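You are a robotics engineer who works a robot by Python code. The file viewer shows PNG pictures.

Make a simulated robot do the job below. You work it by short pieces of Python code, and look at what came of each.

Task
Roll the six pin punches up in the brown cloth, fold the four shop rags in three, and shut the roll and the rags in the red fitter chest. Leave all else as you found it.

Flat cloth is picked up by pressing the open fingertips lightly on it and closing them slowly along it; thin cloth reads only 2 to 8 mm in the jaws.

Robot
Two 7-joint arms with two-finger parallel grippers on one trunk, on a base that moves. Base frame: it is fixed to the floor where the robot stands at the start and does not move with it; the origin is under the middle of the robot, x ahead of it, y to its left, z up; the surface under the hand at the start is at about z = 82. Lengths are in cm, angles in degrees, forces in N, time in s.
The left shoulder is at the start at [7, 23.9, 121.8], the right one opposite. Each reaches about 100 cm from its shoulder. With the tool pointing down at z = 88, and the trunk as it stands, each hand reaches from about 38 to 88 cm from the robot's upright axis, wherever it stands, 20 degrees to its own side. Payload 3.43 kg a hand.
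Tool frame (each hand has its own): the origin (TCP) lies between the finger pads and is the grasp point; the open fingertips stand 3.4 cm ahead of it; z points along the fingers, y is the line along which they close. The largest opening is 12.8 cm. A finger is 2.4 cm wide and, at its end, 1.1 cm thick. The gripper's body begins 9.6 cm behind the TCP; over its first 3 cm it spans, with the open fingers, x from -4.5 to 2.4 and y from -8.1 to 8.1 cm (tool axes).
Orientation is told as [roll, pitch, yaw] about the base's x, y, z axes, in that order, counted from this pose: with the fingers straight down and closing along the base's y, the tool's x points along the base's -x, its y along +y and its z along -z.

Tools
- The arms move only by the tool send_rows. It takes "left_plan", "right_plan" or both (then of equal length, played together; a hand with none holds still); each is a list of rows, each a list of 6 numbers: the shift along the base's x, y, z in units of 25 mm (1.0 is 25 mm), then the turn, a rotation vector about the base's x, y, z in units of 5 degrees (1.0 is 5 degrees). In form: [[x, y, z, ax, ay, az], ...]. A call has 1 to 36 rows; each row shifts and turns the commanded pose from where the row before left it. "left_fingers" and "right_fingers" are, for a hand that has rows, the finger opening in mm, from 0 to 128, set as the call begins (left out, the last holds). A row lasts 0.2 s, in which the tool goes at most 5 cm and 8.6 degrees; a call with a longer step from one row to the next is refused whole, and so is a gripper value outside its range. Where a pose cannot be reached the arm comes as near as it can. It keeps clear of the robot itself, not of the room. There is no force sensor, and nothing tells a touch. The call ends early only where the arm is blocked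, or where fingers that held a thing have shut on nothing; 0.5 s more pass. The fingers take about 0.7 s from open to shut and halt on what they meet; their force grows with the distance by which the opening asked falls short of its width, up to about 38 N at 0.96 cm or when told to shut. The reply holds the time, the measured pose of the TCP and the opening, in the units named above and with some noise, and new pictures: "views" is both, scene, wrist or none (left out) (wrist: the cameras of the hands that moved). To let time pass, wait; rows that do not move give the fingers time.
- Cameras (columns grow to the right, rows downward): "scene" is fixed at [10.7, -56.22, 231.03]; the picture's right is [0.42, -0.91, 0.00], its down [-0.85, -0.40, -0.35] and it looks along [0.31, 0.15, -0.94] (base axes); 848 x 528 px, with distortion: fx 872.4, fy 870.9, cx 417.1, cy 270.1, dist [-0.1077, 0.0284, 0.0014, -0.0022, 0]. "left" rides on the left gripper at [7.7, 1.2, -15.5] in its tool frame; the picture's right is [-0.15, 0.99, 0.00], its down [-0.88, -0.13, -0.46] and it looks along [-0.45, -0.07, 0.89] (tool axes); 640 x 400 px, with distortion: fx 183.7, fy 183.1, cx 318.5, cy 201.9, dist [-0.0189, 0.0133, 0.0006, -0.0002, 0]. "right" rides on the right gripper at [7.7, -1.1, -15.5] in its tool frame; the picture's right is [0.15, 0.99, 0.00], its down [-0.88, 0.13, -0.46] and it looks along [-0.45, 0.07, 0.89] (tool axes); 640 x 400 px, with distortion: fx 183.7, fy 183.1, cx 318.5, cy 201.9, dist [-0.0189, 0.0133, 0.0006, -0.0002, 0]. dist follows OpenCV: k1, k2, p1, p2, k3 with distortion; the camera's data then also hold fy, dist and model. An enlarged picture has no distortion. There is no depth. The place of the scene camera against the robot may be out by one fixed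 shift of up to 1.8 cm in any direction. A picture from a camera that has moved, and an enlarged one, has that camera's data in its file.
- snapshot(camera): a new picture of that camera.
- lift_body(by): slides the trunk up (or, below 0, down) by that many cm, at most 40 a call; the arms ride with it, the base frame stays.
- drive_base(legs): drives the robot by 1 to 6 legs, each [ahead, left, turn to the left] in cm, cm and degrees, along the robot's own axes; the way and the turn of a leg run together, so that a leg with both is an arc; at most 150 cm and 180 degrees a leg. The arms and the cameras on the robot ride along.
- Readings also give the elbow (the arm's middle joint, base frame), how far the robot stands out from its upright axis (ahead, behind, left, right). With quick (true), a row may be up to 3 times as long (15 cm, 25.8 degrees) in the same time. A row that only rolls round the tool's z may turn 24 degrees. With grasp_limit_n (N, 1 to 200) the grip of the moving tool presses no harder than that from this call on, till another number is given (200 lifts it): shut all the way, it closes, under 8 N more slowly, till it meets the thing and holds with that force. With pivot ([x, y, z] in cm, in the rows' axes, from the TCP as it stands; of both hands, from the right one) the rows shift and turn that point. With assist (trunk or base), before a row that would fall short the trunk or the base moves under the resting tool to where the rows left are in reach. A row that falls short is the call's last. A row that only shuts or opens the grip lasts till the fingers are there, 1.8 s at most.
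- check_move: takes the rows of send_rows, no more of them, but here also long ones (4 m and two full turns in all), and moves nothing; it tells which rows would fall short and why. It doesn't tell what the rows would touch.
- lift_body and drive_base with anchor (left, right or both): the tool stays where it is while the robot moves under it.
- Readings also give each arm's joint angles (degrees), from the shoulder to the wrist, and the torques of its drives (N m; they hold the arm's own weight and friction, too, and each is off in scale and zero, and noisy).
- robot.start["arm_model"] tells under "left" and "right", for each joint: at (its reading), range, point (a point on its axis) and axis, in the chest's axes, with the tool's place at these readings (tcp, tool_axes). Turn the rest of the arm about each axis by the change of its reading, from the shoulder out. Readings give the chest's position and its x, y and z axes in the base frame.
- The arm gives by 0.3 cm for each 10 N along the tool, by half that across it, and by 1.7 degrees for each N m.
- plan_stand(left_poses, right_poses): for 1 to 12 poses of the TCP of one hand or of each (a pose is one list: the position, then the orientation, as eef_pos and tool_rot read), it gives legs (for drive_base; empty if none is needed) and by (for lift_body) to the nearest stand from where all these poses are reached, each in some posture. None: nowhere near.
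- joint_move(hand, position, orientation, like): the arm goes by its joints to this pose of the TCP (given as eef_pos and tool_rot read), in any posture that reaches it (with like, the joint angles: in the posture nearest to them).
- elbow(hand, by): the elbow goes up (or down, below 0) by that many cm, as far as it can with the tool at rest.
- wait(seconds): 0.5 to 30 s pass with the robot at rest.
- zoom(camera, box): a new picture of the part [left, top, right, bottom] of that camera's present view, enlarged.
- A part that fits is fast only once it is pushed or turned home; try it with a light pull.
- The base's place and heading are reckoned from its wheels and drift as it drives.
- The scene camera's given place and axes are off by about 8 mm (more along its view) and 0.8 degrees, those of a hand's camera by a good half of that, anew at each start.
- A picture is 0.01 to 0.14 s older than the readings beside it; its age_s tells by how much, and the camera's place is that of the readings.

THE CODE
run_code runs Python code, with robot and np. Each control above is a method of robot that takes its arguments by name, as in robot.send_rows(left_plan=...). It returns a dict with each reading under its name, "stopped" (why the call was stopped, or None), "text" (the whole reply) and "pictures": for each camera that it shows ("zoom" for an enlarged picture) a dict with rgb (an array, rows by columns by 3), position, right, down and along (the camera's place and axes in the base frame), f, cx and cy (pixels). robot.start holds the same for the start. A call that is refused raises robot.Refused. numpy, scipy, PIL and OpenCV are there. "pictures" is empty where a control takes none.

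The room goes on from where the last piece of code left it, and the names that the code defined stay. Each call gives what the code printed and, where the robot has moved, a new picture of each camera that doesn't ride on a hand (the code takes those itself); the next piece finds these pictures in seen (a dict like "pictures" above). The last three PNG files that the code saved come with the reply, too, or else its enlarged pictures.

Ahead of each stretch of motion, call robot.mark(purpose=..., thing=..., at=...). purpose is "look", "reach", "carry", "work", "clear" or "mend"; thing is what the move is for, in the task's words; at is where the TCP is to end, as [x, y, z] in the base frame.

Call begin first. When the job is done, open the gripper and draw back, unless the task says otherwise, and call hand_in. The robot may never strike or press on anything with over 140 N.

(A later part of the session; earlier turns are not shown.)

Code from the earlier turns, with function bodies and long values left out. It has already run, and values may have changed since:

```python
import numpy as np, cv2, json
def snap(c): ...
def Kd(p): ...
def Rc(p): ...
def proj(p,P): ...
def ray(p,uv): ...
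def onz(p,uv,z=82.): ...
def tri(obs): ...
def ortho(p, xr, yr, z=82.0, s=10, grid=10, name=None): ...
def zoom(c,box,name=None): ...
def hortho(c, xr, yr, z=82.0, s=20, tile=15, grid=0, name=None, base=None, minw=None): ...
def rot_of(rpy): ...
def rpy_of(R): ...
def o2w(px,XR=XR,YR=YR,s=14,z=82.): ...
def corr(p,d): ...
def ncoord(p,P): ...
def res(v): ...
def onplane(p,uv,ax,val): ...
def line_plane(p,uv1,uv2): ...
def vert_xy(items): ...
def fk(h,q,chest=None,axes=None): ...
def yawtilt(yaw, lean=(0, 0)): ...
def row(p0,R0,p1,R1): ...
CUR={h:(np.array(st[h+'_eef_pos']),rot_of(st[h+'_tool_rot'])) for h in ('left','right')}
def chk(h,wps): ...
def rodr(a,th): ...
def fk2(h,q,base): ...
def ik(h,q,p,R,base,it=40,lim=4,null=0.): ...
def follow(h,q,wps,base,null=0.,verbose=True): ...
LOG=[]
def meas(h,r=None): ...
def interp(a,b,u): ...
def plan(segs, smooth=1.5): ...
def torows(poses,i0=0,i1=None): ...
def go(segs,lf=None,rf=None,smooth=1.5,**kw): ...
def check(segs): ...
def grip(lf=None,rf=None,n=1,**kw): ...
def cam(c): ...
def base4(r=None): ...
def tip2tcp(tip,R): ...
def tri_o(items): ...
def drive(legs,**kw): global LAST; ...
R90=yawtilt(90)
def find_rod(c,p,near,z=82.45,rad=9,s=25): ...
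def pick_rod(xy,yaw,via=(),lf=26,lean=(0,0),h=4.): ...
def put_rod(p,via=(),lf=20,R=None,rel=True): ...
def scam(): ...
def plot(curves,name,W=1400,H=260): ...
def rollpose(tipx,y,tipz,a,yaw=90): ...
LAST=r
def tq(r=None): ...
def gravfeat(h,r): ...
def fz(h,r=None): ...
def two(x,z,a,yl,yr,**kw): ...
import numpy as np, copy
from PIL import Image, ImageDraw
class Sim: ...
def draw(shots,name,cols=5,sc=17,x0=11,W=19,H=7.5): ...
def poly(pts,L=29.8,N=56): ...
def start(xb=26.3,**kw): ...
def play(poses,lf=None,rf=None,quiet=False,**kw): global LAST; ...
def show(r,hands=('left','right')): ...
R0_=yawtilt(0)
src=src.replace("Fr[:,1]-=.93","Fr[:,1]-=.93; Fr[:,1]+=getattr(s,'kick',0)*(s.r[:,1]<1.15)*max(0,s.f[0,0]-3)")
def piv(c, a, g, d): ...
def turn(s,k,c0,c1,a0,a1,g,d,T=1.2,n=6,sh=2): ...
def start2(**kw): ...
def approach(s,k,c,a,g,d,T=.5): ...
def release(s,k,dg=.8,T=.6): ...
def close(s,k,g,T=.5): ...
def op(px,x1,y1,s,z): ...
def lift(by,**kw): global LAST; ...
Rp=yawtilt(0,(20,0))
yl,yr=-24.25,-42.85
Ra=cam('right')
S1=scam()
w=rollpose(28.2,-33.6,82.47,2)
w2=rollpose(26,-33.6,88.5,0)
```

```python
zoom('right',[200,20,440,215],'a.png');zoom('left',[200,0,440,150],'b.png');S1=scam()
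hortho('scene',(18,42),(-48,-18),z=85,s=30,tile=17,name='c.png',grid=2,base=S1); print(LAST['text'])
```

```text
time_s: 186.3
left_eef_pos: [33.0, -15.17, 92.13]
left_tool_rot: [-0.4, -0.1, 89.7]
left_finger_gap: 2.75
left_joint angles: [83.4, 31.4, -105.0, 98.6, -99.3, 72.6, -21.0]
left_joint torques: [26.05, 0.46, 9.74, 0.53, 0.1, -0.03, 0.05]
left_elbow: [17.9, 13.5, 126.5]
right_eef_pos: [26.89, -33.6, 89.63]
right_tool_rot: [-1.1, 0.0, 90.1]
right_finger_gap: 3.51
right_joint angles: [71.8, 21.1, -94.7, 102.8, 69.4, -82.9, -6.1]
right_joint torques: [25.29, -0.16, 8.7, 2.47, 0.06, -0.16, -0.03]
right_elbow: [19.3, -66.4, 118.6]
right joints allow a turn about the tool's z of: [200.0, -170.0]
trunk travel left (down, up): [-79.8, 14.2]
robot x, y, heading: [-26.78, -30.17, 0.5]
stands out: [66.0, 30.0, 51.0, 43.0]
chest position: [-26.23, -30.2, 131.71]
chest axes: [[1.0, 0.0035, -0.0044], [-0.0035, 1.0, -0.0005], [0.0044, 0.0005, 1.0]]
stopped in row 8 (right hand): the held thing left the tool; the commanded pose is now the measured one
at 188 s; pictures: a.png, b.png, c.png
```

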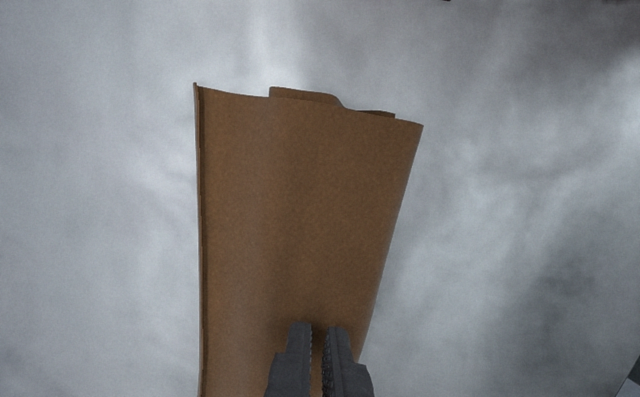

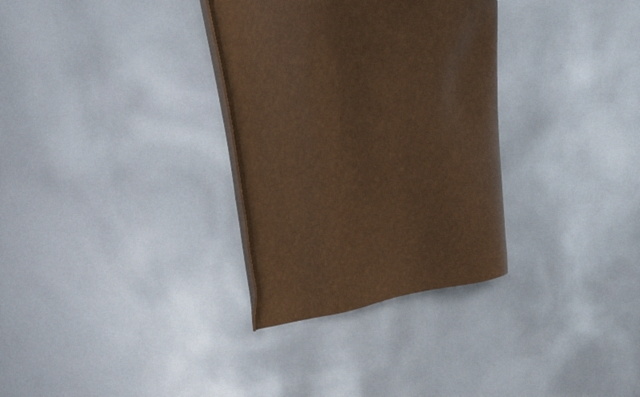

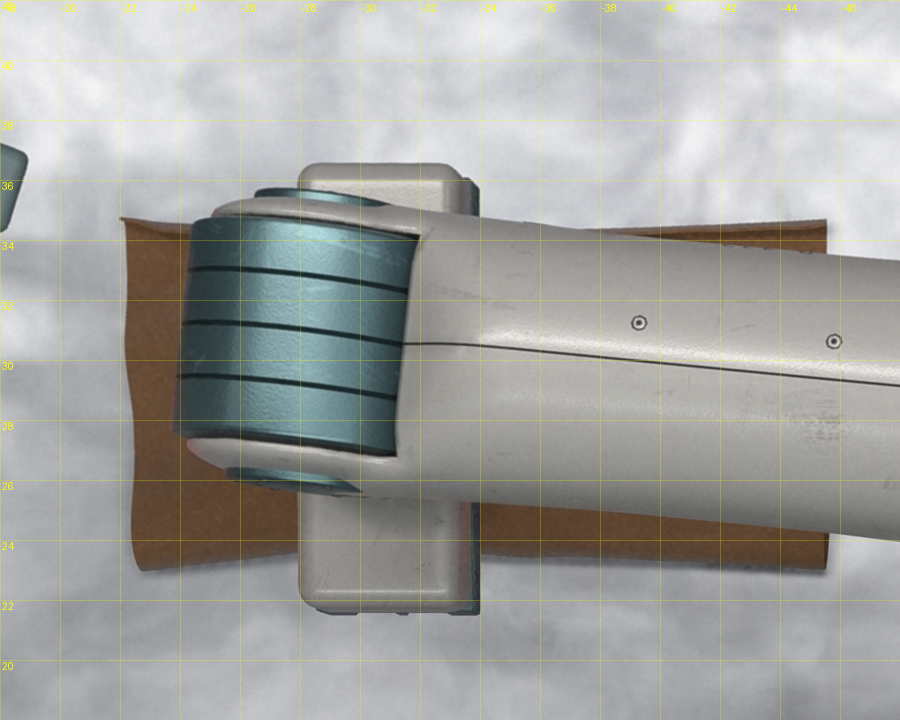

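```python
Ra=cam('right'); hortho('right',(20,38),(-50,-28),z=83,s=40,tile=22,name='b.png',grid=1,base=Ra)
src2=src.replace("np.tanh(s.w*5)","np.clip(s.w*12,-1,1)").replace("e=np.diff(s.x,axis=0); L=","rr=s.mur*fn*np.clip((s.w[s.ii]-s.w[s.jj])*3,-1,1); tq+=np.bincount(s.jj,rr,6)-np.bincount(s.ii,rr,6)\n        e=np.diff(s.x,axis=0); L=")
exec(src2)
def hullpath(C,r,a0,a1):
    # clockwise-from-front path round the rods' hull by support direction (deg, 180=front(-x), 90=top)
    out=[]
    for a in np.linspace(a0,a1,int(abs(a1-a0)/12)+2):
        d=np.array([np.cos(np.radians(a)),np.sin(np.radians(a))]); out.append(C[np.argmax(C@d+1e-6*C[:,0]*d[1])]+r*d)
    return out
def start3(**kw):
    C=np.array([(25.8+1.39*i,.84) for i in range(4)]+[(27.2+.0,2.06),(28.6,2.06)]); C[4:,0]=[26.5+1.39,26.5] ; C[4:,0]=[26.5,27.89]
    pts=hullpath(C,.77,200,-91)+hullpath(C,.77,-93,-120)+hullpath(C,.93,-135,-350)+[(32,.3),(36,.1)]
    pts=[np.array(p) for p in pts]; L=np.linalg.norm(np.diff(pts,axis=0),axis=1).sum()
    return Sim(poly(pts,L=L,N=58),C,B=.03,**kw),L
s,L=start3(mur=.07,mu_rr=.22,mu_t=.4,mu_cc=.7); print(L); s.lim=[6,6]
s.put(0,[27.9,.15,0,7.4]); s.move(.2); s.move(.5,[27.9,.15,0,5.]); s.move(.8,[27.9,1.0,0,4.2],shots=2); s.move(.8,[27.9,1.0,0,3.3],shots=2); s.move(.5,[27.9,.2,0,3.3]); s.lim=[20,20]; s.move(.6,[27.9,.2,0,1.]); s.move(1.,[27.9,3.,0,1.],shots=2)
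draw(s.shots,'a.png',x0=20,W=18)
```

```text
27.955022159584967
at 188 s; pictures: b.png, a.png
```

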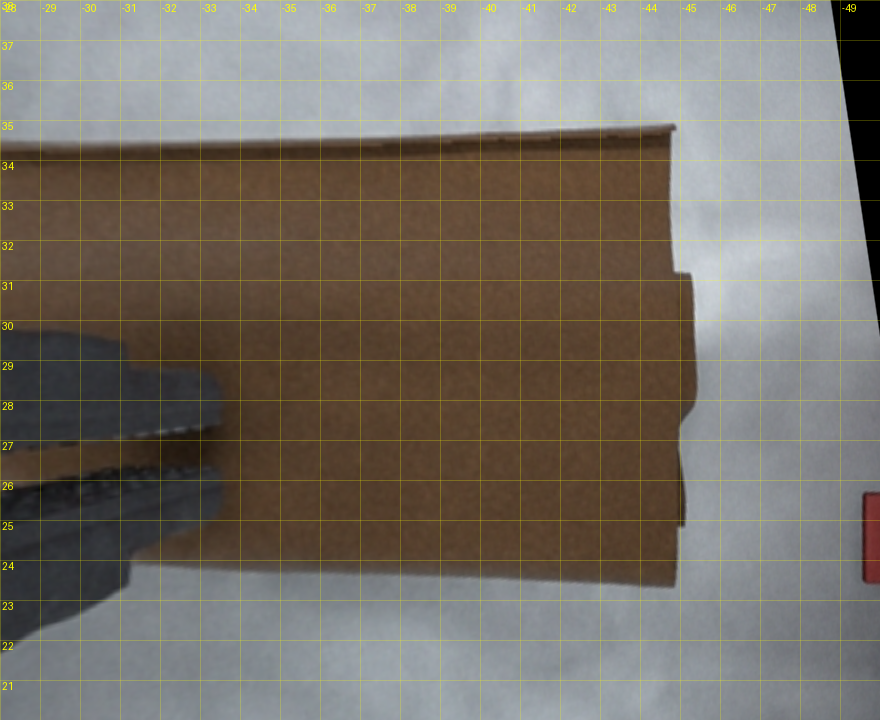

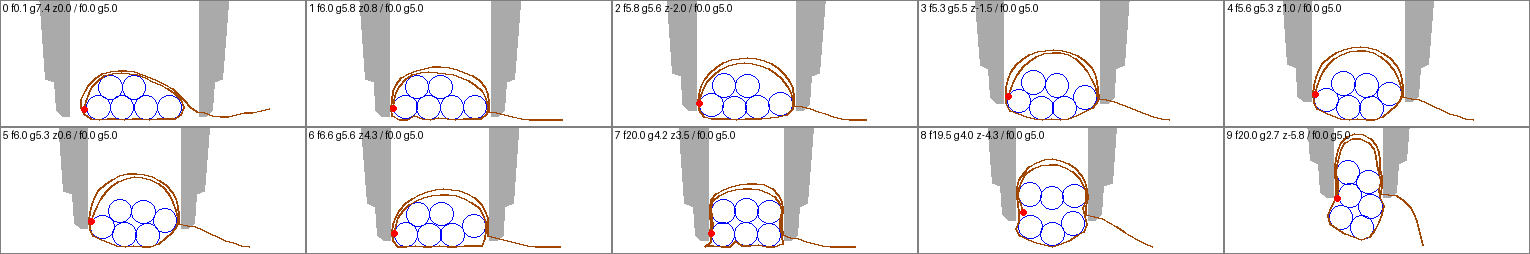

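```python
class OV:
    def __init__(s,c,p,xr,yr,z=83.,sc=30,tile=10):
        s.im=hortho(c,xr,yr,z=z,s=sc,tile=tile,base=p); s.xr,s.yr,s.z,s.s,s.c=xr,yr,z,sc,p['position'].copy()
        g=s.im.astype(np.float32).mean(2); g=np.log(g+5); s.g=cv2.GaussianBlur(g,(0,0),1.3)-cv2.GaussianBlur(g,(0,0),6)
    def at(s,X,Y,z):
        k=(s.z-s.c[2])/(z-s.c[2]); x=s.c[0]+(X-s.c[0])*k; y=s.c[1]+(Y-s.c[1])*k
        return cv2.remap(s.g,((s.yr[1]-y)*s.s).astype(np.float32),((s.xr[1]-x)*s.s).astype(np.float32),cv2.INTER_LINEAR)
def sweep(a,b,xr,yr,zs,sc=20,win=(2.,.6)):
    X,Y=np.meshgrid(np.arange(xr[1],xr[0],-1/sc),np.arange(yr[1],yr[0],-1/sc),indexing='ij'); k=(int(win[0]*sc),int(win[1]*sc)); S=[]
    for z in zs:
        A=np.clip(a.at(X,Y,z),-.04,.04);B=np.clip(b.at(X,Y,z),-.04,.04); S.append(cv2.blur(A*B,k)/np.sqrt(cv2.blur(A*A,k)*cv2.blur(B*B,k)+1e-12))
    S=np.array(S); return X,Y,zs[S.argmax(0)],S.max(0)
def table(X,Y,Z,C,dx=.6,dy=2,sc=20,thr=.3):
    js=range(int(dy*sc/2),X.shape[1],int(dy*sc)); print('  x\\y '+' '.join('%5.1f'%Y[0,j] for j in js))
    for i in range(int(dx*sc/2),X.shape[0],int(dx*sc)): print('%5.1f '%X[i,0]+' '.join(('%5.1f'%Z[i,j] if C[i,j]>thr else '    .') for j in js))
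V1=OV('right',Ra,(21,37),(-47,-27))
robot.mark(purpose='reach',thing='roll',at=[27,-33.6,88.3])
r=go([dict(right=((27,-34.5,92),yawtilt(60))),dict(right=((28.5,-33.6,92.5),R0_))],rf=36,grasp_limit_n=20)
Rb=cam('right'); V2=OV('right',Rb,(21,37),(-47,-20))
table(*sweep(V1,V2,(23,35),(-45,-31),np.arange(81.8,86.2,.1)))
Image.fromarray(V2.im).save('a.png')
```

```text
right [ 28.55 -33.62  92.49] [-0.1 -0.1  0. ] gap 3.62 dev [ 0.05 -0.02 -0.01] 0.1 q [ 67  21 -83 101  68 -93  79] Fz 1.7
t 190.7 stopped None base [-26.78, -30.17, 0.5] chest z 131.69 {}
  x\y -32.0 -34.0 -36.0 -38.0 -40.0 -42.0 -44.0
 34.7  82.8  82.7  82.5     .  82.6  82.5  82.5
 34.1  82.2  82.2     .     .  82.2  82.2  82.3
 33.5  82.8  82.3     .  83.9  83.2  82.2  82.3
 32.9  85.9  85.7  83.4     .  86.2  82.3  82.4
 32.3  85.4  82.8     .     .  82.7  82.6  82.6
 31.7  83.6  83.2     .     .  82.9  82.9  82.9
 31.1     .  83.6     .     .  83.4  83.2  83.2
 30.5     .  83.9     .     .  83.7  83.5  83.6
 29.9  84.3     .     .     .  83.9     .  83.8
 29.3     .  84.6     .     .  84.2  84.1  83.9
 28.7  84.7  84.7     .  84.5  84.4  84.3  84.1
 28.1     .  84.7  84.7  84.6  84.5  84.4  84.0
 27.5  84.4     .  84.6  84.6  84.5  84.3  84.0
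 26.9  82.7  83.0  83.1  83.1     .  84.0  83.8
 26.3  85.4     .  84.2  84.2  84.1  84.0  83.2
 25.7     .     .  84.2  84.1  84.0  83.8  83.2
 25.1     .     .  83.9  83.9  83.8  83.7  83.2
 24.5  82.3     .  83.7  83.8  83.7  83.6  83.5
 23.9  82.8  82.7  82.7  82.4  82.8  82.7  83.3
 23.3  82.4  82.6  82.6  82.6  82.1  81.9  81.9
at 191 s; pictures: scene, a.png
```

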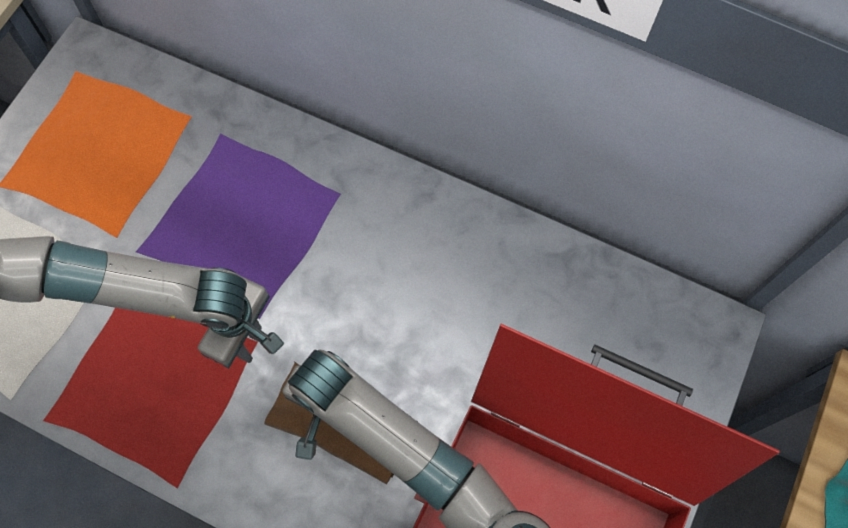

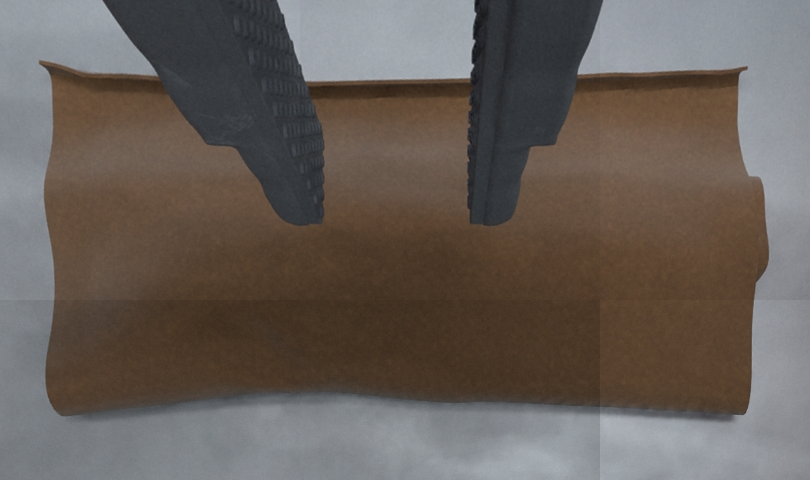

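```python
yl,yr=-24.4,-42.7
robot.mark(purpose='mend',thing='brown cloth',at=[34.4,yl,85.9])
r=go([dict(right=((31,-42,91),yawtilt(55)),left=((34,-19,91),R90)),dict(left=((34.4,yl,88.6),R90),right=((34.6,yr,88.6),R90)),dict(left=((34.4,yl,85.9),R90),right=((34.6,yr,85.9),R90),v=1.1)],lf=22,rf=22)
zoom('left',[240,100,400,210],'a.png');zoom('right',[260,130,380,210],'b.png');
```

```text
left [ 34.44 -24.67  86.01] [-0.3 -0.1 89.7] gap 2.25 dev [ 0.04 -0.27  0.11] 0.4 q [  77   18 -105   86 -102   70  -19] Fz 0.5
right [ 34.64 -42.73  85.91] [ 0.1  0.2 89.8] gap 2.18 dev [ 0.04 -0.03  0.01] 0.3 q [ 69  27 -92  89  71 -78 -25] Fz 1.6
t 194.2 stopped None base [-26.78, -30.17, 0.5] chest z 131.76 {}
at 194 s; pictures: scene, a.png, b.png
```

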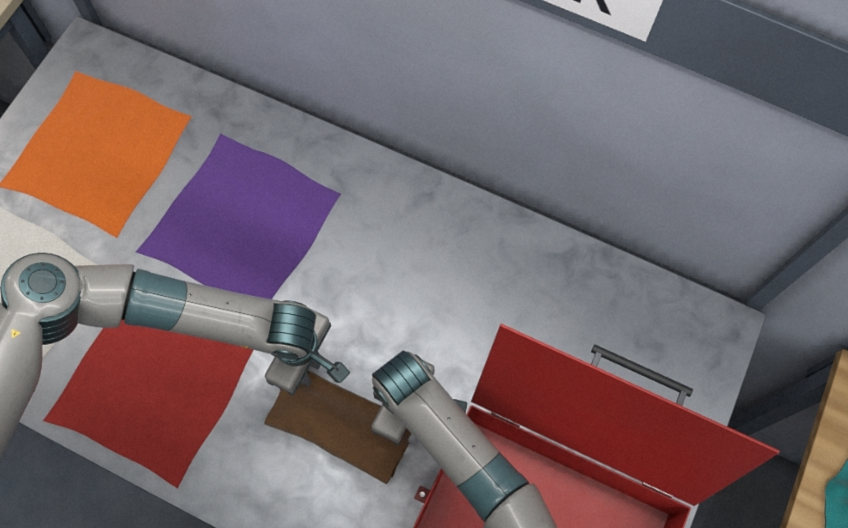

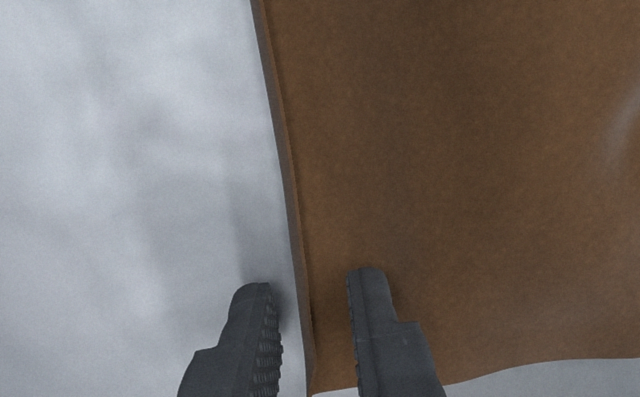

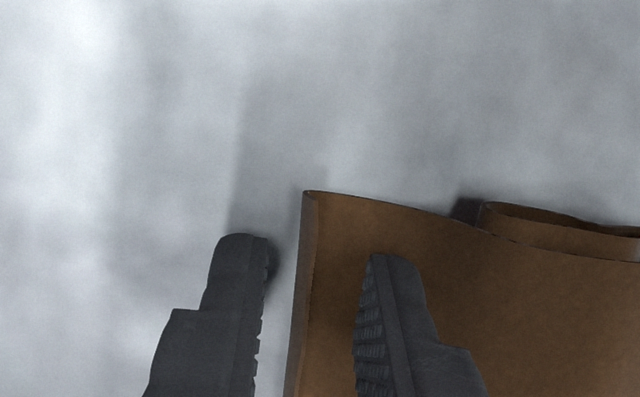

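```python
print(CUR)
from PIL import Image
cl=cam('left'); cr=cam('right'); cs=scam()
Image.fromarray(cs['rgb']).save('s.png')
Image.fromarray(np.vstack([cl['rgb'],cr['rgb']])).resize((1280,1600),Image.BICUBIC).save('h.png')
```

```text
{'left': (array([ 34.4, -24.4,  85.9]), array([[-0., -1.,  0.],
       [-1.,  0.,  0.],
       [-0.,  0., -1.]])), 'right': (array([ 34.6, -42.7,  85.9]), array([[-0., -1.,  0.],
       [-1.,  0.,  0.],
       [-0.,  0., -1.]]))}
at 194 s; pictures: s.png, h.png
```

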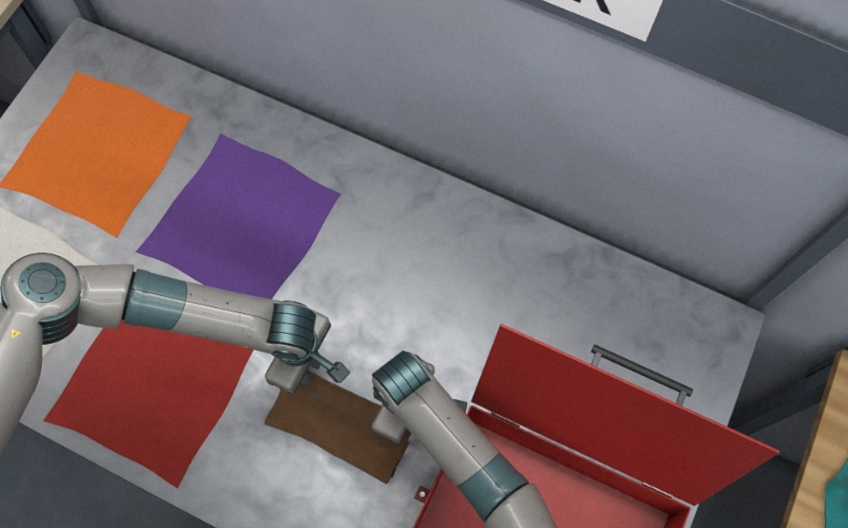

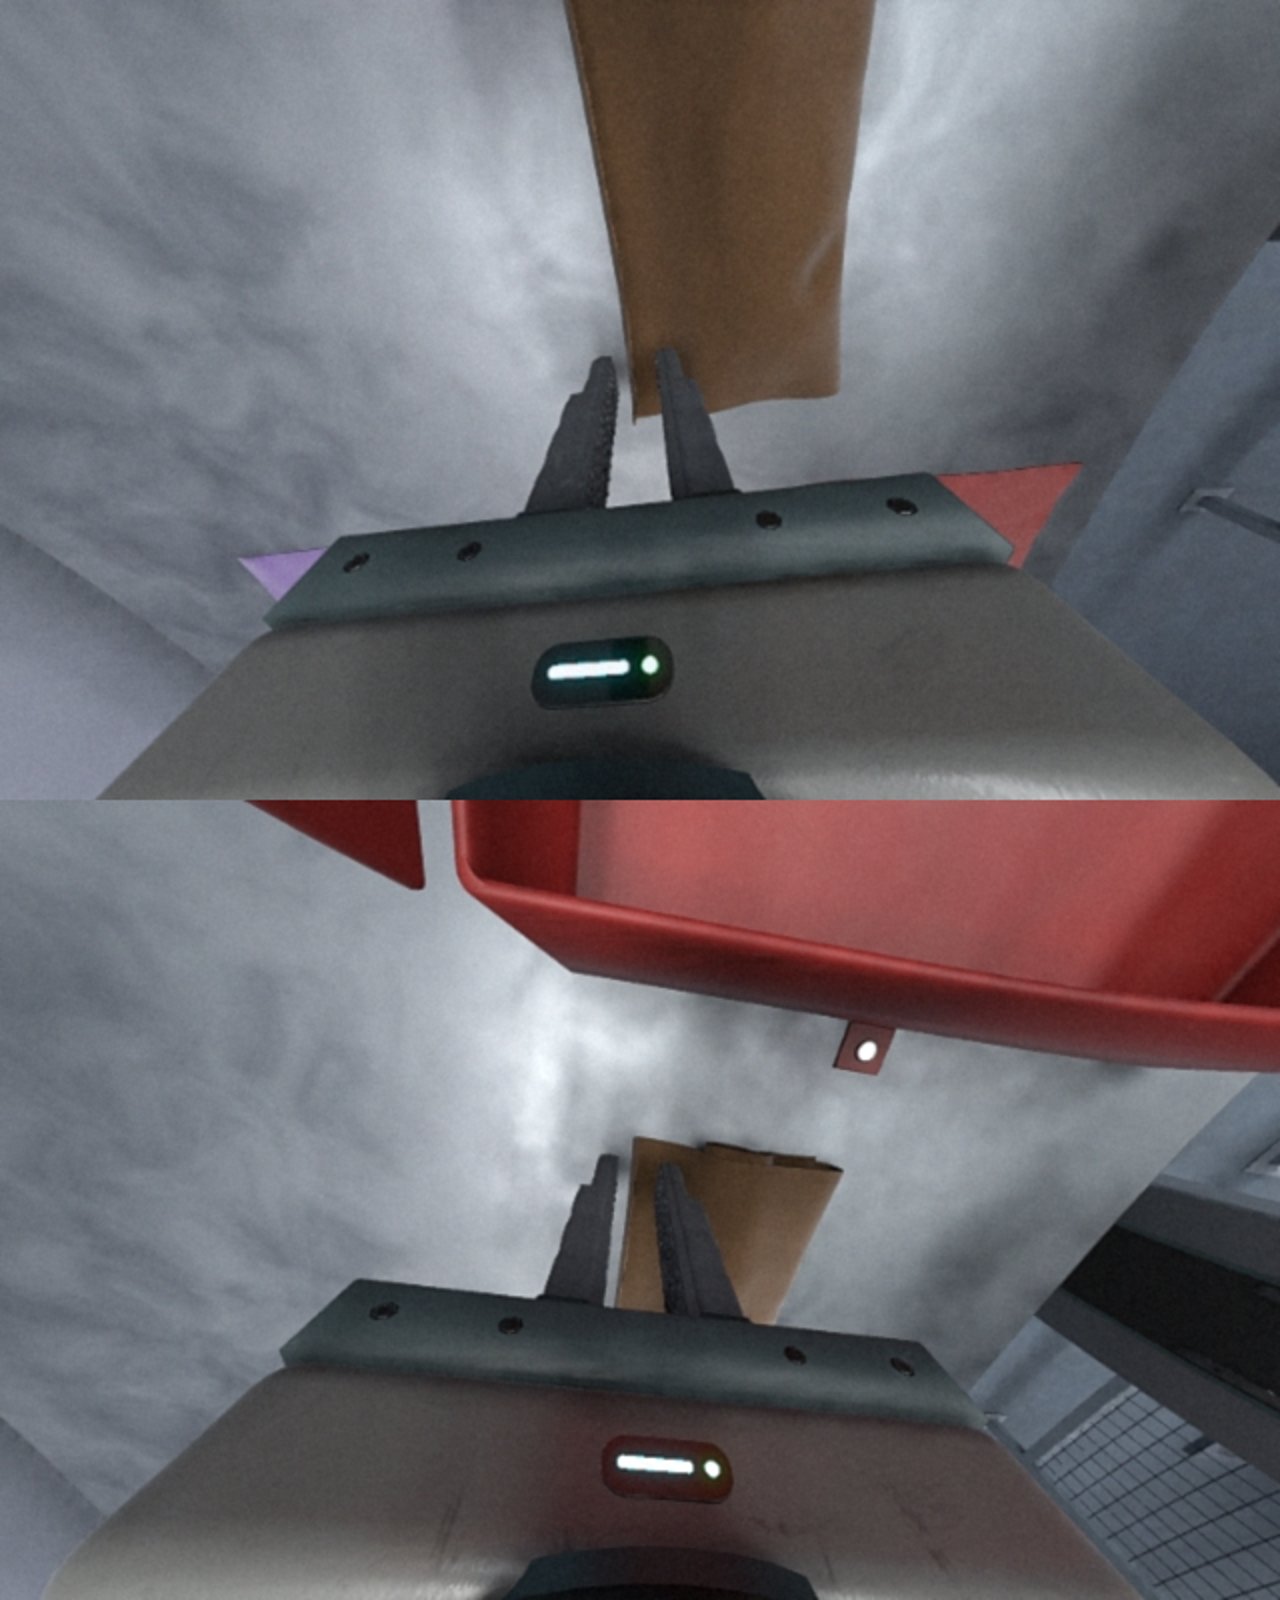

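```python
robot.mark(purpose='mend',thing='brown cloth',at=[12.2,-42.7,85.9])
r=go([dict(left=(np.array([34.4,yl,85.7]),R90),right=(np.array([34.6,yr,85.7]),R90),n=1)],smooth=0.01,quiet=True)
r=grip(lf=0,rf=0,grasp_limit_n=7)
```

```text
left [ 34.39 -24.56  85.81] [-0.4 -0.3 89.7] gap 0.2 dev [-0.01 -0.16  0.11] 0.6 q [  77   18 -105   86 -102   70  -19] Fz -0.2
right [ 34.58 -42.75  85.65] [-0.2 -0.2 89.8] gap 0.2 dev [-0.02 -0.05 -0.05] 0.3 q [ 69  28 -92  90  71 -78 -25] Fz 1.4
t 198.1 stopped None base [-26.78, -30.17, 0.5] chest z 131.76 {}
at 198 s; pictures: scene
```

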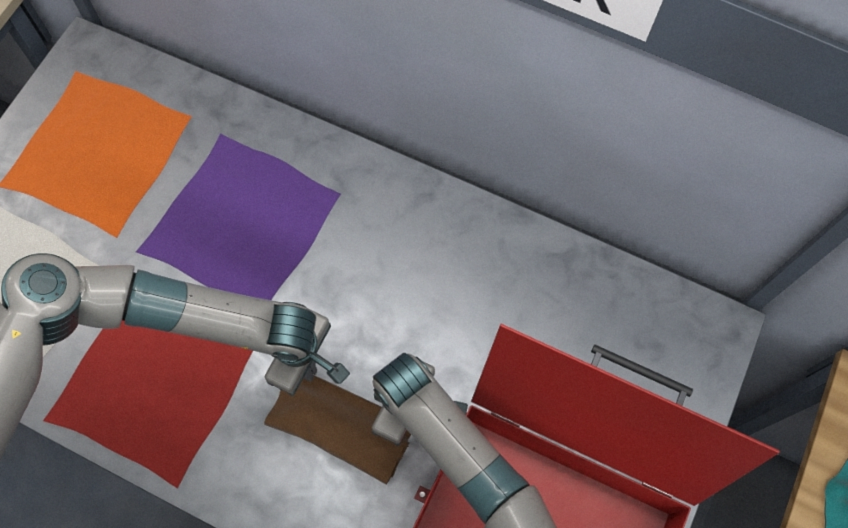

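```python
r=go([two(33.5,86,0,yl,yr,v=2.5),two(29,91,0,yl,yr,v=3),two(22.5,92.5,0,yl,yr,v=3),two(16.5,89.5,0,yl,yr,v=3),two(13.6,85.5,0,yl,yr,v=2.5)],grasp_limit_n=20)
cl=cam('left'); cr=cam('right')
zl=zoom('left',[120,0,460,212]); zr=zoom('right',[150,60,490,272])
Image.fromarray(np.vstack([zl['rgb'],zr['rgb']])).save('h.png')
o=hortho('scene',(8,38),(-50,-18),z=83,s=28,grid=2,name='o.png',base=scam())
```

```text
left [ 13.62 -24.57  89.1 ] [-0.4 -0.3 89.7] gap 0.18 dev [ 0.02 -0.17  0.2 ] 0.6 q [  77   22 -110  124 -115   78   16] Fz -0.2
right [ 13.58 -42.75  88.88] [-0.1 -0.2 89.8] gap 0.18 dev [-0.02 -0.05 -0.02] 0.3 q [ 66  36 -97 129  61 -86   6] Fz 3.6
t 200.9 stopped None base [-26.78, -30.17, 0.5] chest z 131.81 {}
at 201 s; pictures: scene, h.png, o.png
```

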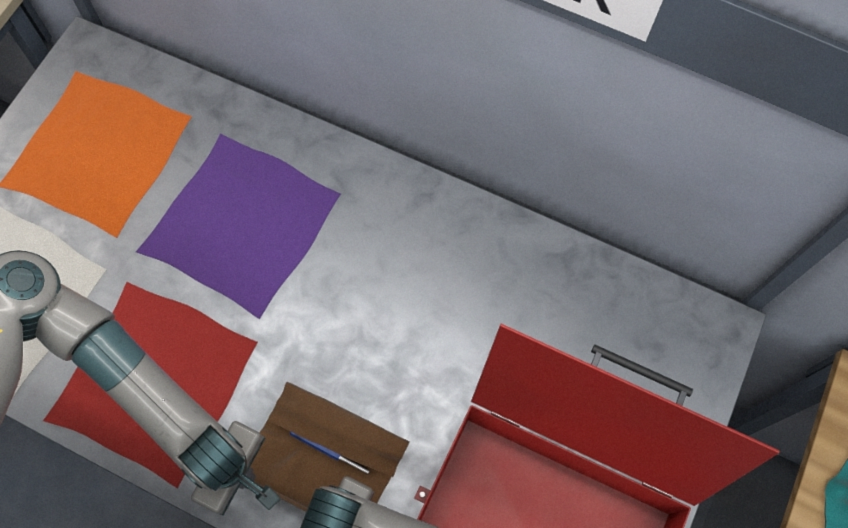

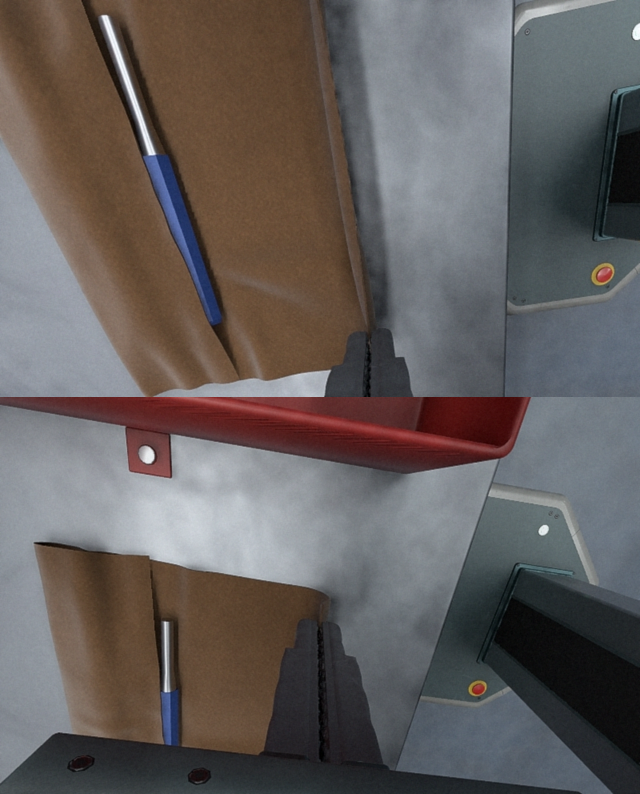

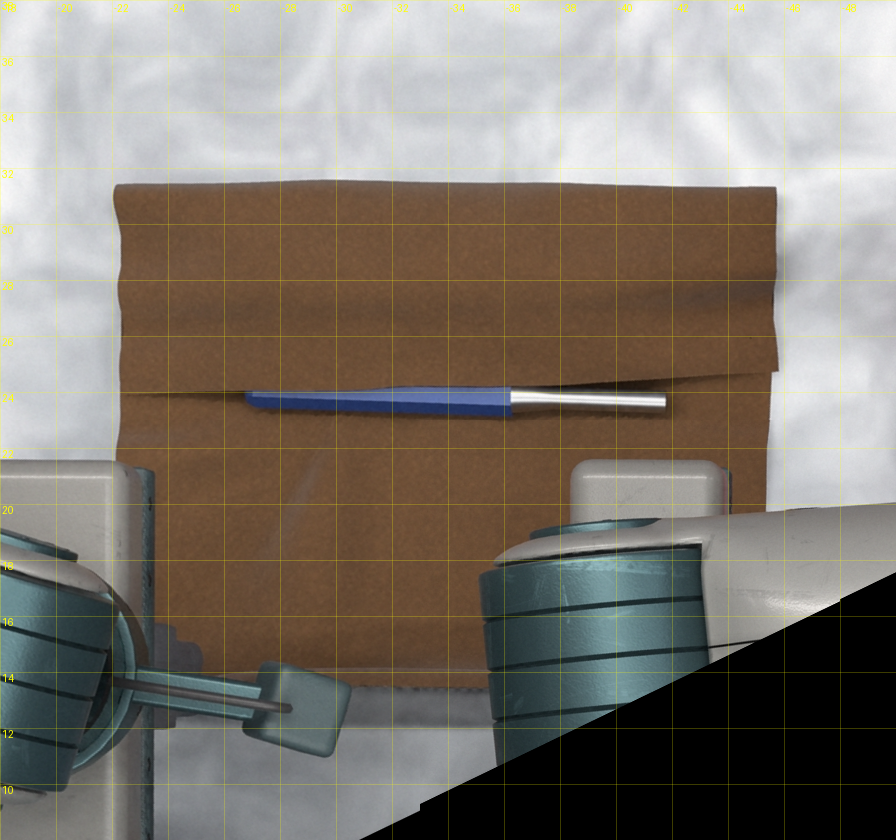

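```python
for i,r in enumerate(LOG):
    if 60<r['time_s']<200:
        print(i,r['time_s'],'L',r['left_eef_pos'],r['left_tool_rot'],r['left_finger_gap'],'| R',r['right_eef_pos'],r['right_tool_rot'],r['right_finger_gap'])
V1=OV('left',cam('left'),(20,33),(-42,-24)); V2=OV('scene',scam(),(20,33),(-42,-24))
X,Y,Z,C=sweep(V1,V2,(21,32.5),(-41,-25),np.arange(81.8,86,.1),win=(.6,2.)); table(X,Y,Z,C,dx=.5)
```

```text
24 63.3 L [27.3, -26.78, 92.06] [-0.1, 0.1, 60.3] 1.82 | R [4.53, -72.03, 122.7] [0.3, 0.2, 0.3] 12.8
25 66.2 L [22.12, -18.81, 85.56] [-0.2, 0.1, -1.0] 2.63 | R [4.52, -72.05, 122.69] [0.3, 0.2, 0.3] 12.8
26 67.1 L [22.13, -18.83, 85.58] [-0.1, 0.2, -1.0] 1.33 | R [4.5, -72.05, 122.7] [0.3, 0.1, 0.3] 12.8
27 71.0 L [21.87, -32.34, 85.74] [0.0, 0.0, 90.0] 1.31 | R [4.52, -72.07, 122.68] [0.3, 0.2, 0.3] 12.8
28 71.5 L [21.93, -32.32, 85.75] [0.1, -0.1, 90.0] 1.82 | R [4.52, -72.07, 122.68] [0.3, 0.2, 0.3] 12.8
29 73.4 L [34.85, -24.54, 89.25] [0.2, 0.0, 89.9] 1.82 | R [4.52, -72.06, 122.68] [0.3, 0.2, 0.3] 12.8
30 80.7 L [34.8, -24.52, 85.51] [-0.1, 0.0, 90.0] 3.62 | R [34.74, -42.4, 85.53] [-0.3, 0.3, 89.9] 3.58
31 83.3 L [34.81, -24.6, 85.53] [-0.1, 0.2, 89.8] 0.23 | R [34.76, -42.37, 85.53] [-0.3, 0.2, 90.0] 0.22
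32 87.8 L [19.75, -24.5, 88.84] [-31.9, 0.2, 89.8] 0.23 | R [19.71, -42.49, 88.95] [-32.1, 0.0, 90.0] 0.23
33 98.6 L [18.52, -24.48, 87.51] [-37.4, 0.1, 89.9] 0.23 | R [18.99, -42.35, 87.8] [-35.8, 0.4, 89.9] 0.23
34 99.7 L [18.48, -24.47, 87.53] [-37.4, 0.1, 89.9] 1.84 | R [18.96, -42.4, 87.79] [-35.9, 0.3, 89.9] 1.84
35 101.1 L [17.61, -24.43, 88.49] [-35.1, -0.1, 89.9] 1.84 | R [18.8, -42.26, 88.03] [-35.4, 0.4, 89.9] 1.84
36 105.2 L [21.42, -33.45, 90.92] [-0.1, 0.0, 0.2] 3.04 | R [23.07, -51.12, 98.44] [0.2, -0.1, 90.1] 1.84
37 106.5 L [21.66, -33.22, 87.07] [-0.1, 0.0, 0.3] 3.04 | R [23.06, -51.13, 98.43] [0.2, -0.1, 90.1] 1.84
38 108.3 L [21.67, -33.24, 87.05] [-0.1, 0.0, 0.2] 0.65 | R [23.06, -51.13, 98.43] [0.2, -0.1, 90.1] 1.84
39 110.7 L [18.43, -33.26, 87.26] [-0.1, 0.0, 0.2] 0.63 | R [23.07, -51.13, 98.43] [0.2, -0.1, 90.1] 1.84
40 113.3 L [16.47, -33.25, 87.15] [-0.1, 0.0, 0.2] 0.63 | R [23.08, -51.13, 98.43] [0.2, -0.1, 90.1] 1.84
41 114.2 L [16.4, -33.25, 87.23] [-0.1, 0.1, 0.2] 2.43 | R [23.06, -51.13, 98.43] [0.2, -0.1, 90.1] 1.84
42 116.4 L [18.9, -33.23, 90.96] [0.0, 0.1, 0.2] 2.43 | R [23.06, -51.13, 98.43] [0.2, -0.1, 90.1] 1.84
43 119.7 L [18.7, -23.67, 89.43] [0.2, 0.0, 90.2] 3.22 | R [20.27, -43.73, 89.38] [0.3, -0.1, 90.1] 3.24
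44 121.2 L [17.15, -23.61, 86.32] [-0.2, -0.2, 90.2] 6.23 | R [18.47, -43.69, 86.55] [0.3, -0.1, 90.1] 6.44
45 126.2 L [17.14, -23.56, 86.3] [0.2, 0.0, 90.2] 0.2 | R [18.47, -43.66, 86.58] [0.0, 0.1, 90.1] 0.2
46 128.2 L [17.17, -23.56, 86.16] [0.2, -0.1, 90.2] 0.2 | R [18.48, -43.65, 86.47] [0.1, 0.0, 90.1] 0.2
47 131.4 L [14.06, -22.97, 86.52] [-48.2, -0.1, 89.8] 0.2 | R [14.1, -44.44, 86.42] [-47.9, -0.1, 90.0] 0.2
48 133.3 L [17.14, -22.86, 86.93] [-48.2, -0.2, 89.8] 0.2 | R [17.17, -44.61, 86.81] [-48.0, -0.2, 90.0] 0.2
49 134.6 L [16.59, -22.88, 86.38] [-48.3, -0.2, 89.8] 0.2 | R [16.61, -44.63, 86.27] [-48.0, -0.2, 90.0] 0.2
50 135.5 L [16.6, -22.87, 86.32] [-48.2, -0.2, 89.8] 1.39 | R [16.59, -44.65, 86.26] [-47.9, -0.3, 90.0] 1.39
51 138.2 L [14.95, -15.01, 93.13] [-0.4, 0.1, 89.9] 1.39 | R [20.05, -38.96, 93.12] [0.1, 0.1, 90.1] 1.39
52 140.8 L [15.05, -14.98, 93.15] [-0.5, 0.0, 89.9] 1.39 | R [22.78, -33.58, 85.9] [0.3, 0.1, 90.0] 9.34
53 144.1 L [15.04, -14.98, 93.16] [-0.5, 0.0, 89.9] 1.39 | R [24.18, -33.68, 85.78] [0.2, -0.2, 90.0] 7.15
54 145.8 L [15.04, -14.98, 93.16] [-0.5, 0.0, 89.9] 1.39 | R [24.59, -33.67, 85.83] [0.4, -0.1, 90.0] 7.06
55 147.5 L [15.05, -14.98, 93.15] [-0.5, 0.0, 89.9] 1.39 | R [24.2, -33.65, 86.21] [-6.5, 0.2, 90.0] 7.06
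56 148.9 L [15.04, -14.98, 93.15] [-0.5, 0.0, 89.9] 1.39 | R [24.03, -33.64, 86.3] [-9.7, 0.0, 90.0] 7.0
57 150.6 L [15.06, -14.98, 93.16] [-0.5, 0.0, 89.9] 1.39 | R [23.69, -33.68, 86.51] [-14.9, -0.1, 90.0] 5.36
58 152.1 L [15.05, -14.98, 93.15] [-0.5, 0.0, 89.9] 1.39 | R [23.77, -33.7, 86.45] [-14.3, 0.2, 90.0] 4.19
59 155.7 L [11.85, -33.63, 85.71] [-0.1, -20.1, -0.2] 4.99 | R [23.74, -33.79, 86.46] [-14.3, 0.2, 90.0] 4.19
60 158.1 L [11.84, -33.63, 85.7] [-0.1, -20.2, -0.2] 4.99 | R [26.13, -33.78, 86.46] [-14.2, 0.1, 90.0] 4.72
61 159.3 L [11.85, -33.63, 85.7] [-0.1, -20.2, -0.2] 4.99 | R [26.82, -33.72, 86.47] [-14.0, 0.2, 90.1] 4.75
62 160.5 L [11.85, -33.63, 85.7] [-0.1, -20.2, -0.2] 4.99 | R [26.44, -33.73, 86.61] [-14.4, -0.1, 90.1] 5.17
63 161.9 L [11.53, -33.6, 88.06] [-0.3, -20.0, -0.1] 4.99 | R [25.52, -33.72, 90.45] [-14.4, -0.1, 90.1] 5.17
64 165.3 L [11.53, -24.43, 88.6] [-0.3, -0.1, 89.7] 2.68 | R [11.52, -42.83, 88.47] [-0.1, 0.0, 90.1] 2.75
65 166.8 L [11.57, -24.37, 85.49] [-2.4, -0.1, 89.8] 2.68 | R [11.12, -42.75, 85.49] [-2.0, -0.1, 90.1] 2.75
66 168.4 L [11.62, -24.4, 85.49] [-2.3, -0.1, 89.8] 0.25 | R [11.19, -42.68, 85.51] [-2.5, 0.0, 90.2] 0.56
67 173.6 L [33.63, -24.35, 89.51] [-0.5, -0.1, 89.7] 0.25 | R [33.59, -42.83, 89.34] [0.0, -0.2, 90.3] 0.25
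68 175.6 L [35.65, -24.36, 86.16] [-0.5, -0.1, 89.7] 0.25 | R [35.61, -42.84, 85.98] [0.0, -0.2, 90.2] 0.25
69 176.7 L [35.58, -24.32, 85.98] [-0.4, -0.1, 89.7] 1.66 | R [35.56, -42.81, 85.77] [0.1, -0.3, 90.2] 1.55
70 178.9 L [38.26, -24.38, 89.03] [-0.4, -0.1, 89.7] 1.66 | R [38.17, -42.81, 88.81] [0.1, -0.3, 90.2] 1.55
71 180.9 L [33.09, -15.12, 92.12] [-0.3, -0.1, 89.7] 2.75 | R [30.99, -36.95, 90.97] [0.0, 0.0, 90.2] 8.01
72 182.4 L [33.01, -15.18, 92.13] [-0.4, -0.1, 89.7] 2.75 | R [28.08, -33.55, 85.89] [-1.9, 0.0, 90.1] 8.01
73 184.4 L [33.01, -15.17, 92.12] [-0.4, -0.1, 89.7] 2.75 | R [28.14, -33.58, 85.88] [-1.9, 0.0, 90.1] 5.81
74 186.3 L [33.0, -15.17, 92.13] [-0.4, -0.1, 89.7] 2.75 | R [26.89, -33.6, 89.63] [-1.1, 0.0, 90.1] 3.51
75 190.7 L [33.02, -15.18, 92.11] [-0.3, -0.1, 89.7] 2.75 | R [28.55, -33.62, 92.49] [-0.1, -0.1, 0.0] 3.62
76 194.2 L [34.44, -24.67, 86.01] [-0.3, -0.1, 89.7] 2.25 | R [34.64, -42.73, 85.91] [0.1, 0.2, 89.8] 2.18
77 195.1 L [34.47, -24.61, 85.83] [-0.3, -0.1, 89.7] 2.25 | R [34.62, -42.72, 85.69] [0.0, 0.2, 89.8] 2.18
78 198.1 L [34.39, -24.56, 85.81] [-0.4, -0.3, 89.7] 0.2 | R [34.58, -42.75, 85.65] [-0.2, -0.2, 89.8] 0.2
  x\y -26.0 -28.0 -30.0 -32.0 -34.0 -36.0 -38.0 -40.0
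 32.3  82.7  82.6  82.6  82.6  82.6  82.5  82.6  82.6
 31.8  82.7  82.7  82.6  82.6  82.6  82.5  82.6  82.7
 31.3  82.7  82.7  82.6  82.6  82.6  82.5  82.6  82.7
 30.8  82.7  82.7  82.6  82.6  82.6  82.5  82.6  82.7
 30.3  82.9  82.7  83.0  82.4  82.7  82.5  82.8  82.8
 29.8     .     .     .     .     .     .  82.5     .
 29.3     .     .     .     .     .     .     .     .
 28.8     .     .     .     .     .  84.1     .     .
 28.3     .  83.9     .     .     .  84.1  84.8     .
 27.8     .  84.8     .     .     .     .     .     .
 27.3     .  84.8     .     .     .     .     .  85.7
 26.8     .     .  85.5  83.4     .     .     .  85.7
 26.3  82.9     .     .  83.4     .     .     .     .
 25.8  83.0  85.4  83.4     .     .     .     .  82.6
 25.3  83.0     .     .  82.8  82.8  82.9  83.1  82.8
 24.8  83.0  83.0  83.0  83.1  83.1  82.9  82.9  82.8
 24.3  84.6  81.8  81.8  83.1  83.1  84.7  82.8  82.8
 23.8  82.9  81.8  81.8     .  83.1  84.8  82.8  84.6
 23.3  81.9  81.8  81.8  81.8  81.8  85.1  82.7  84.6
 22.8  81.9  81.9  81.8  81.9  82.0  81.9  82.0  84.6
 22.3  86.0  82.0  82.0  81.9  82.0  82.1  82.0  82.1
 21.8  86.0     .     .  85.2  85.1  82.6     .  86.0
 21.3  85.9     .  82.2  85.1     .  85.8     .  85.6
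at 201 s; pictures: 588_zoom.png, 589_zoom.png, 590_zoom.png
```

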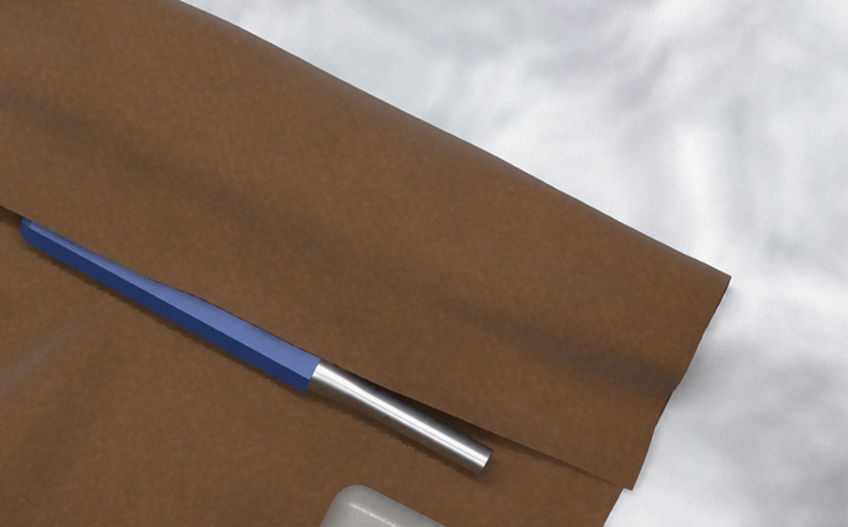

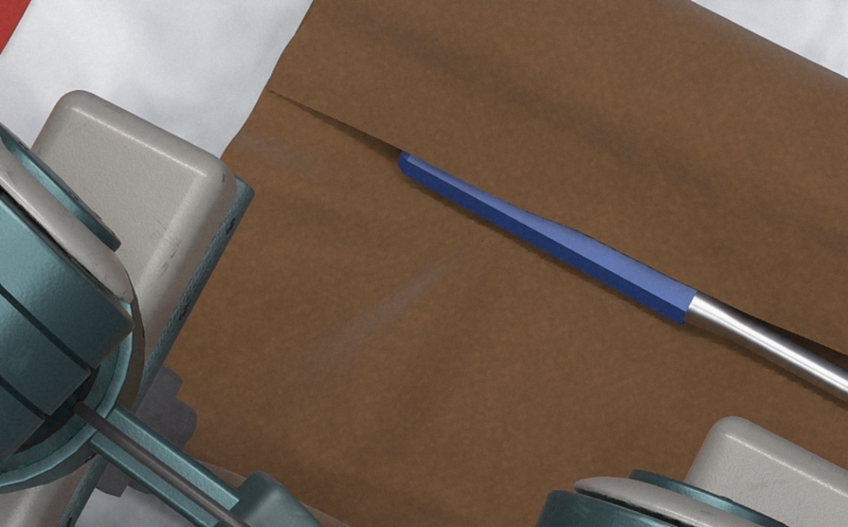

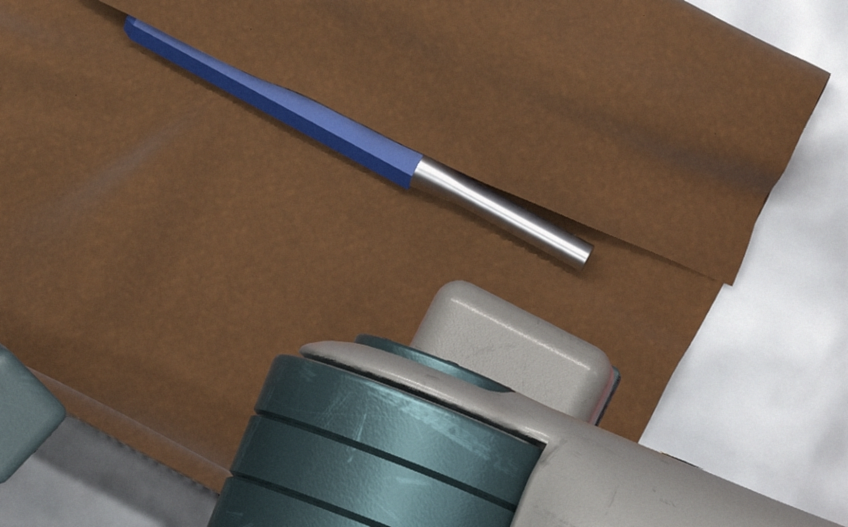

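```python
robot.mark(purpose='mend',thing='brown cloth',at=[11.8,-42.7,85.9])
r=go([two(11.8,82.55,0,yl,yr,v=2)],quiet=True)
r=grip(lf=18,rf=18,quiet=True)
robot.mark(purpose='mend',thing='six pin punches',at=[27.4,-33.8,90])
pin=(tip2tcp((13.7,-33.6,82.15),Rp),Rp); pinup=(pin[0]+np.array([0,0,3.]),Rp)
r=go([dict(left=rollpose(11.3,yl,85,0),right=rollpose(11.3,yr,85,0),v=2.5)],smooth=.5,quiet=True)
segs=[dict(left=(np.array([11.5,-22,89.5]),yawtilt(60,(5,0))),right=rollpose(22,-40,87.5,0),v=3.5),
      dict(left=(np.array([11.8,-26,89.5]),yawtilt(15,(16,0))),right=rollpose(27.3,-33.8,86.3,0),v=3),
      dict(left=pinup,v=3)]
r=go(segs,lf=50,rf=100)
zl=zoom('right',[170,90,470,278]); 
Image.fromarray(np.vstack([zl['rgb'],cam('left')['rgb']])).save('h.png')
```

```text
left [ 12.58 -33.71  88.49] [ -0.2 -20.1  -0.2] gap 4.99 dev [ 0.04 -0.11  0.15] 0.3 q [  87   -3 -127  125 -131   78  -40] Fz -0.6
right [ 27.34 -33.76  89.65] [ 0.  -0.3 89.8] gap 9.95 dev [ 0.04  0.04 -0.05] 0.4 q [ 71  21 -93 101  70 -84  -8] Fz 2.4
t 208.0 stopped None base [-26.78, -30.17, 0.5] chest z 131.69 {}
at 208 s; pictures: scene, h.png
```

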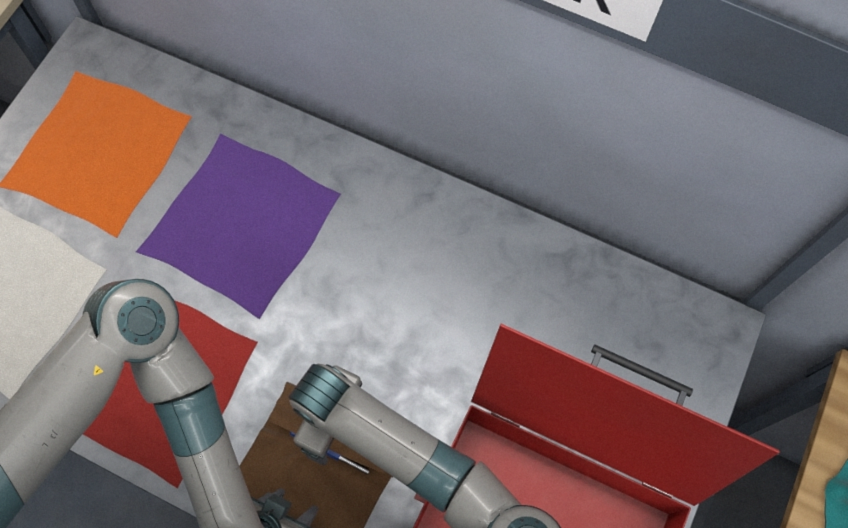

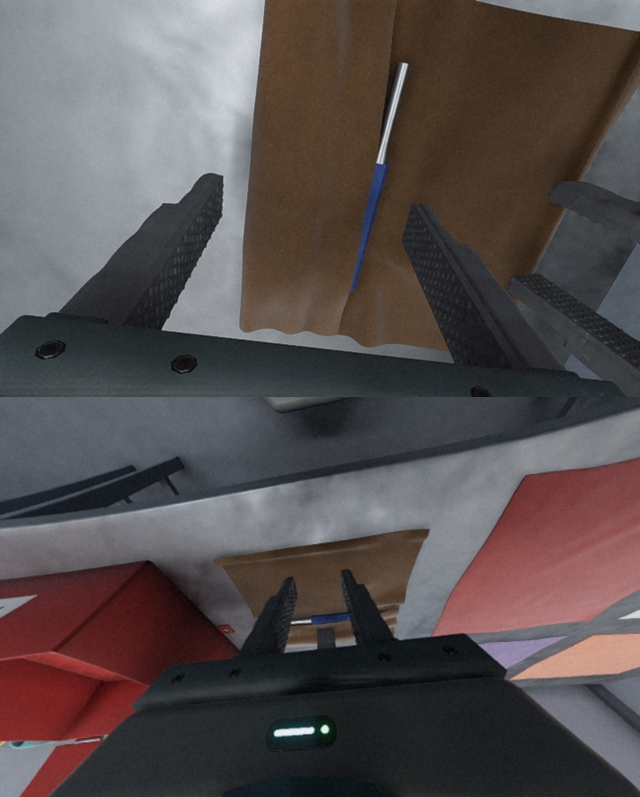

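```python
robot.mark(purpose='mend',thing='six pin punches',at=[27.6,-33.8,85.8])
r=go([dict(left=pin,right=rollpose(27.4,-33.8,82.4,0),v=2)],smooth=1,quiet=True)
r=go([dict(right=rollpose(27.9,-33.8,82.4,0),n=7)],rf=66,smooth=.5,grasp_limit_n=7)
show(r)
zl=zoom('right',[200,100,440,250],'h.png')
```

```text
right [ 27.86 -33.76  85.81] [ 0.2  0.1 89.8] gap 7.0 dev [-0.04  0.04  0.01] 0.3 q [ 68  20 -94  97  68 -82 -10] Fz -0.3
t 213.2 stopped None base [-26.78, -30.17, 0.5] chest z 131.7 {}
left [ 12.57 -33.71  85.69] [ -0.1 -20.2  -0.3] gap 4.99 dev [ 0.03 -0.11  0.35] 0.4 q [  84   -3 -129  122 -134   77  -40] Fz 7.2
right [ 27.86 -33.76  85.81] [ 0.2  0.1 89.8] gap 7.0 dev [-0.04  0.04  0.01] 0.3 q [ 68  20 -94  97  68 -82 -10] Fz -0.3
t 213.2 stopped None base [-26.78, -30.17, 0.5] chest z 131.7 {}
at 213 s; pictures: scene, h.png
```

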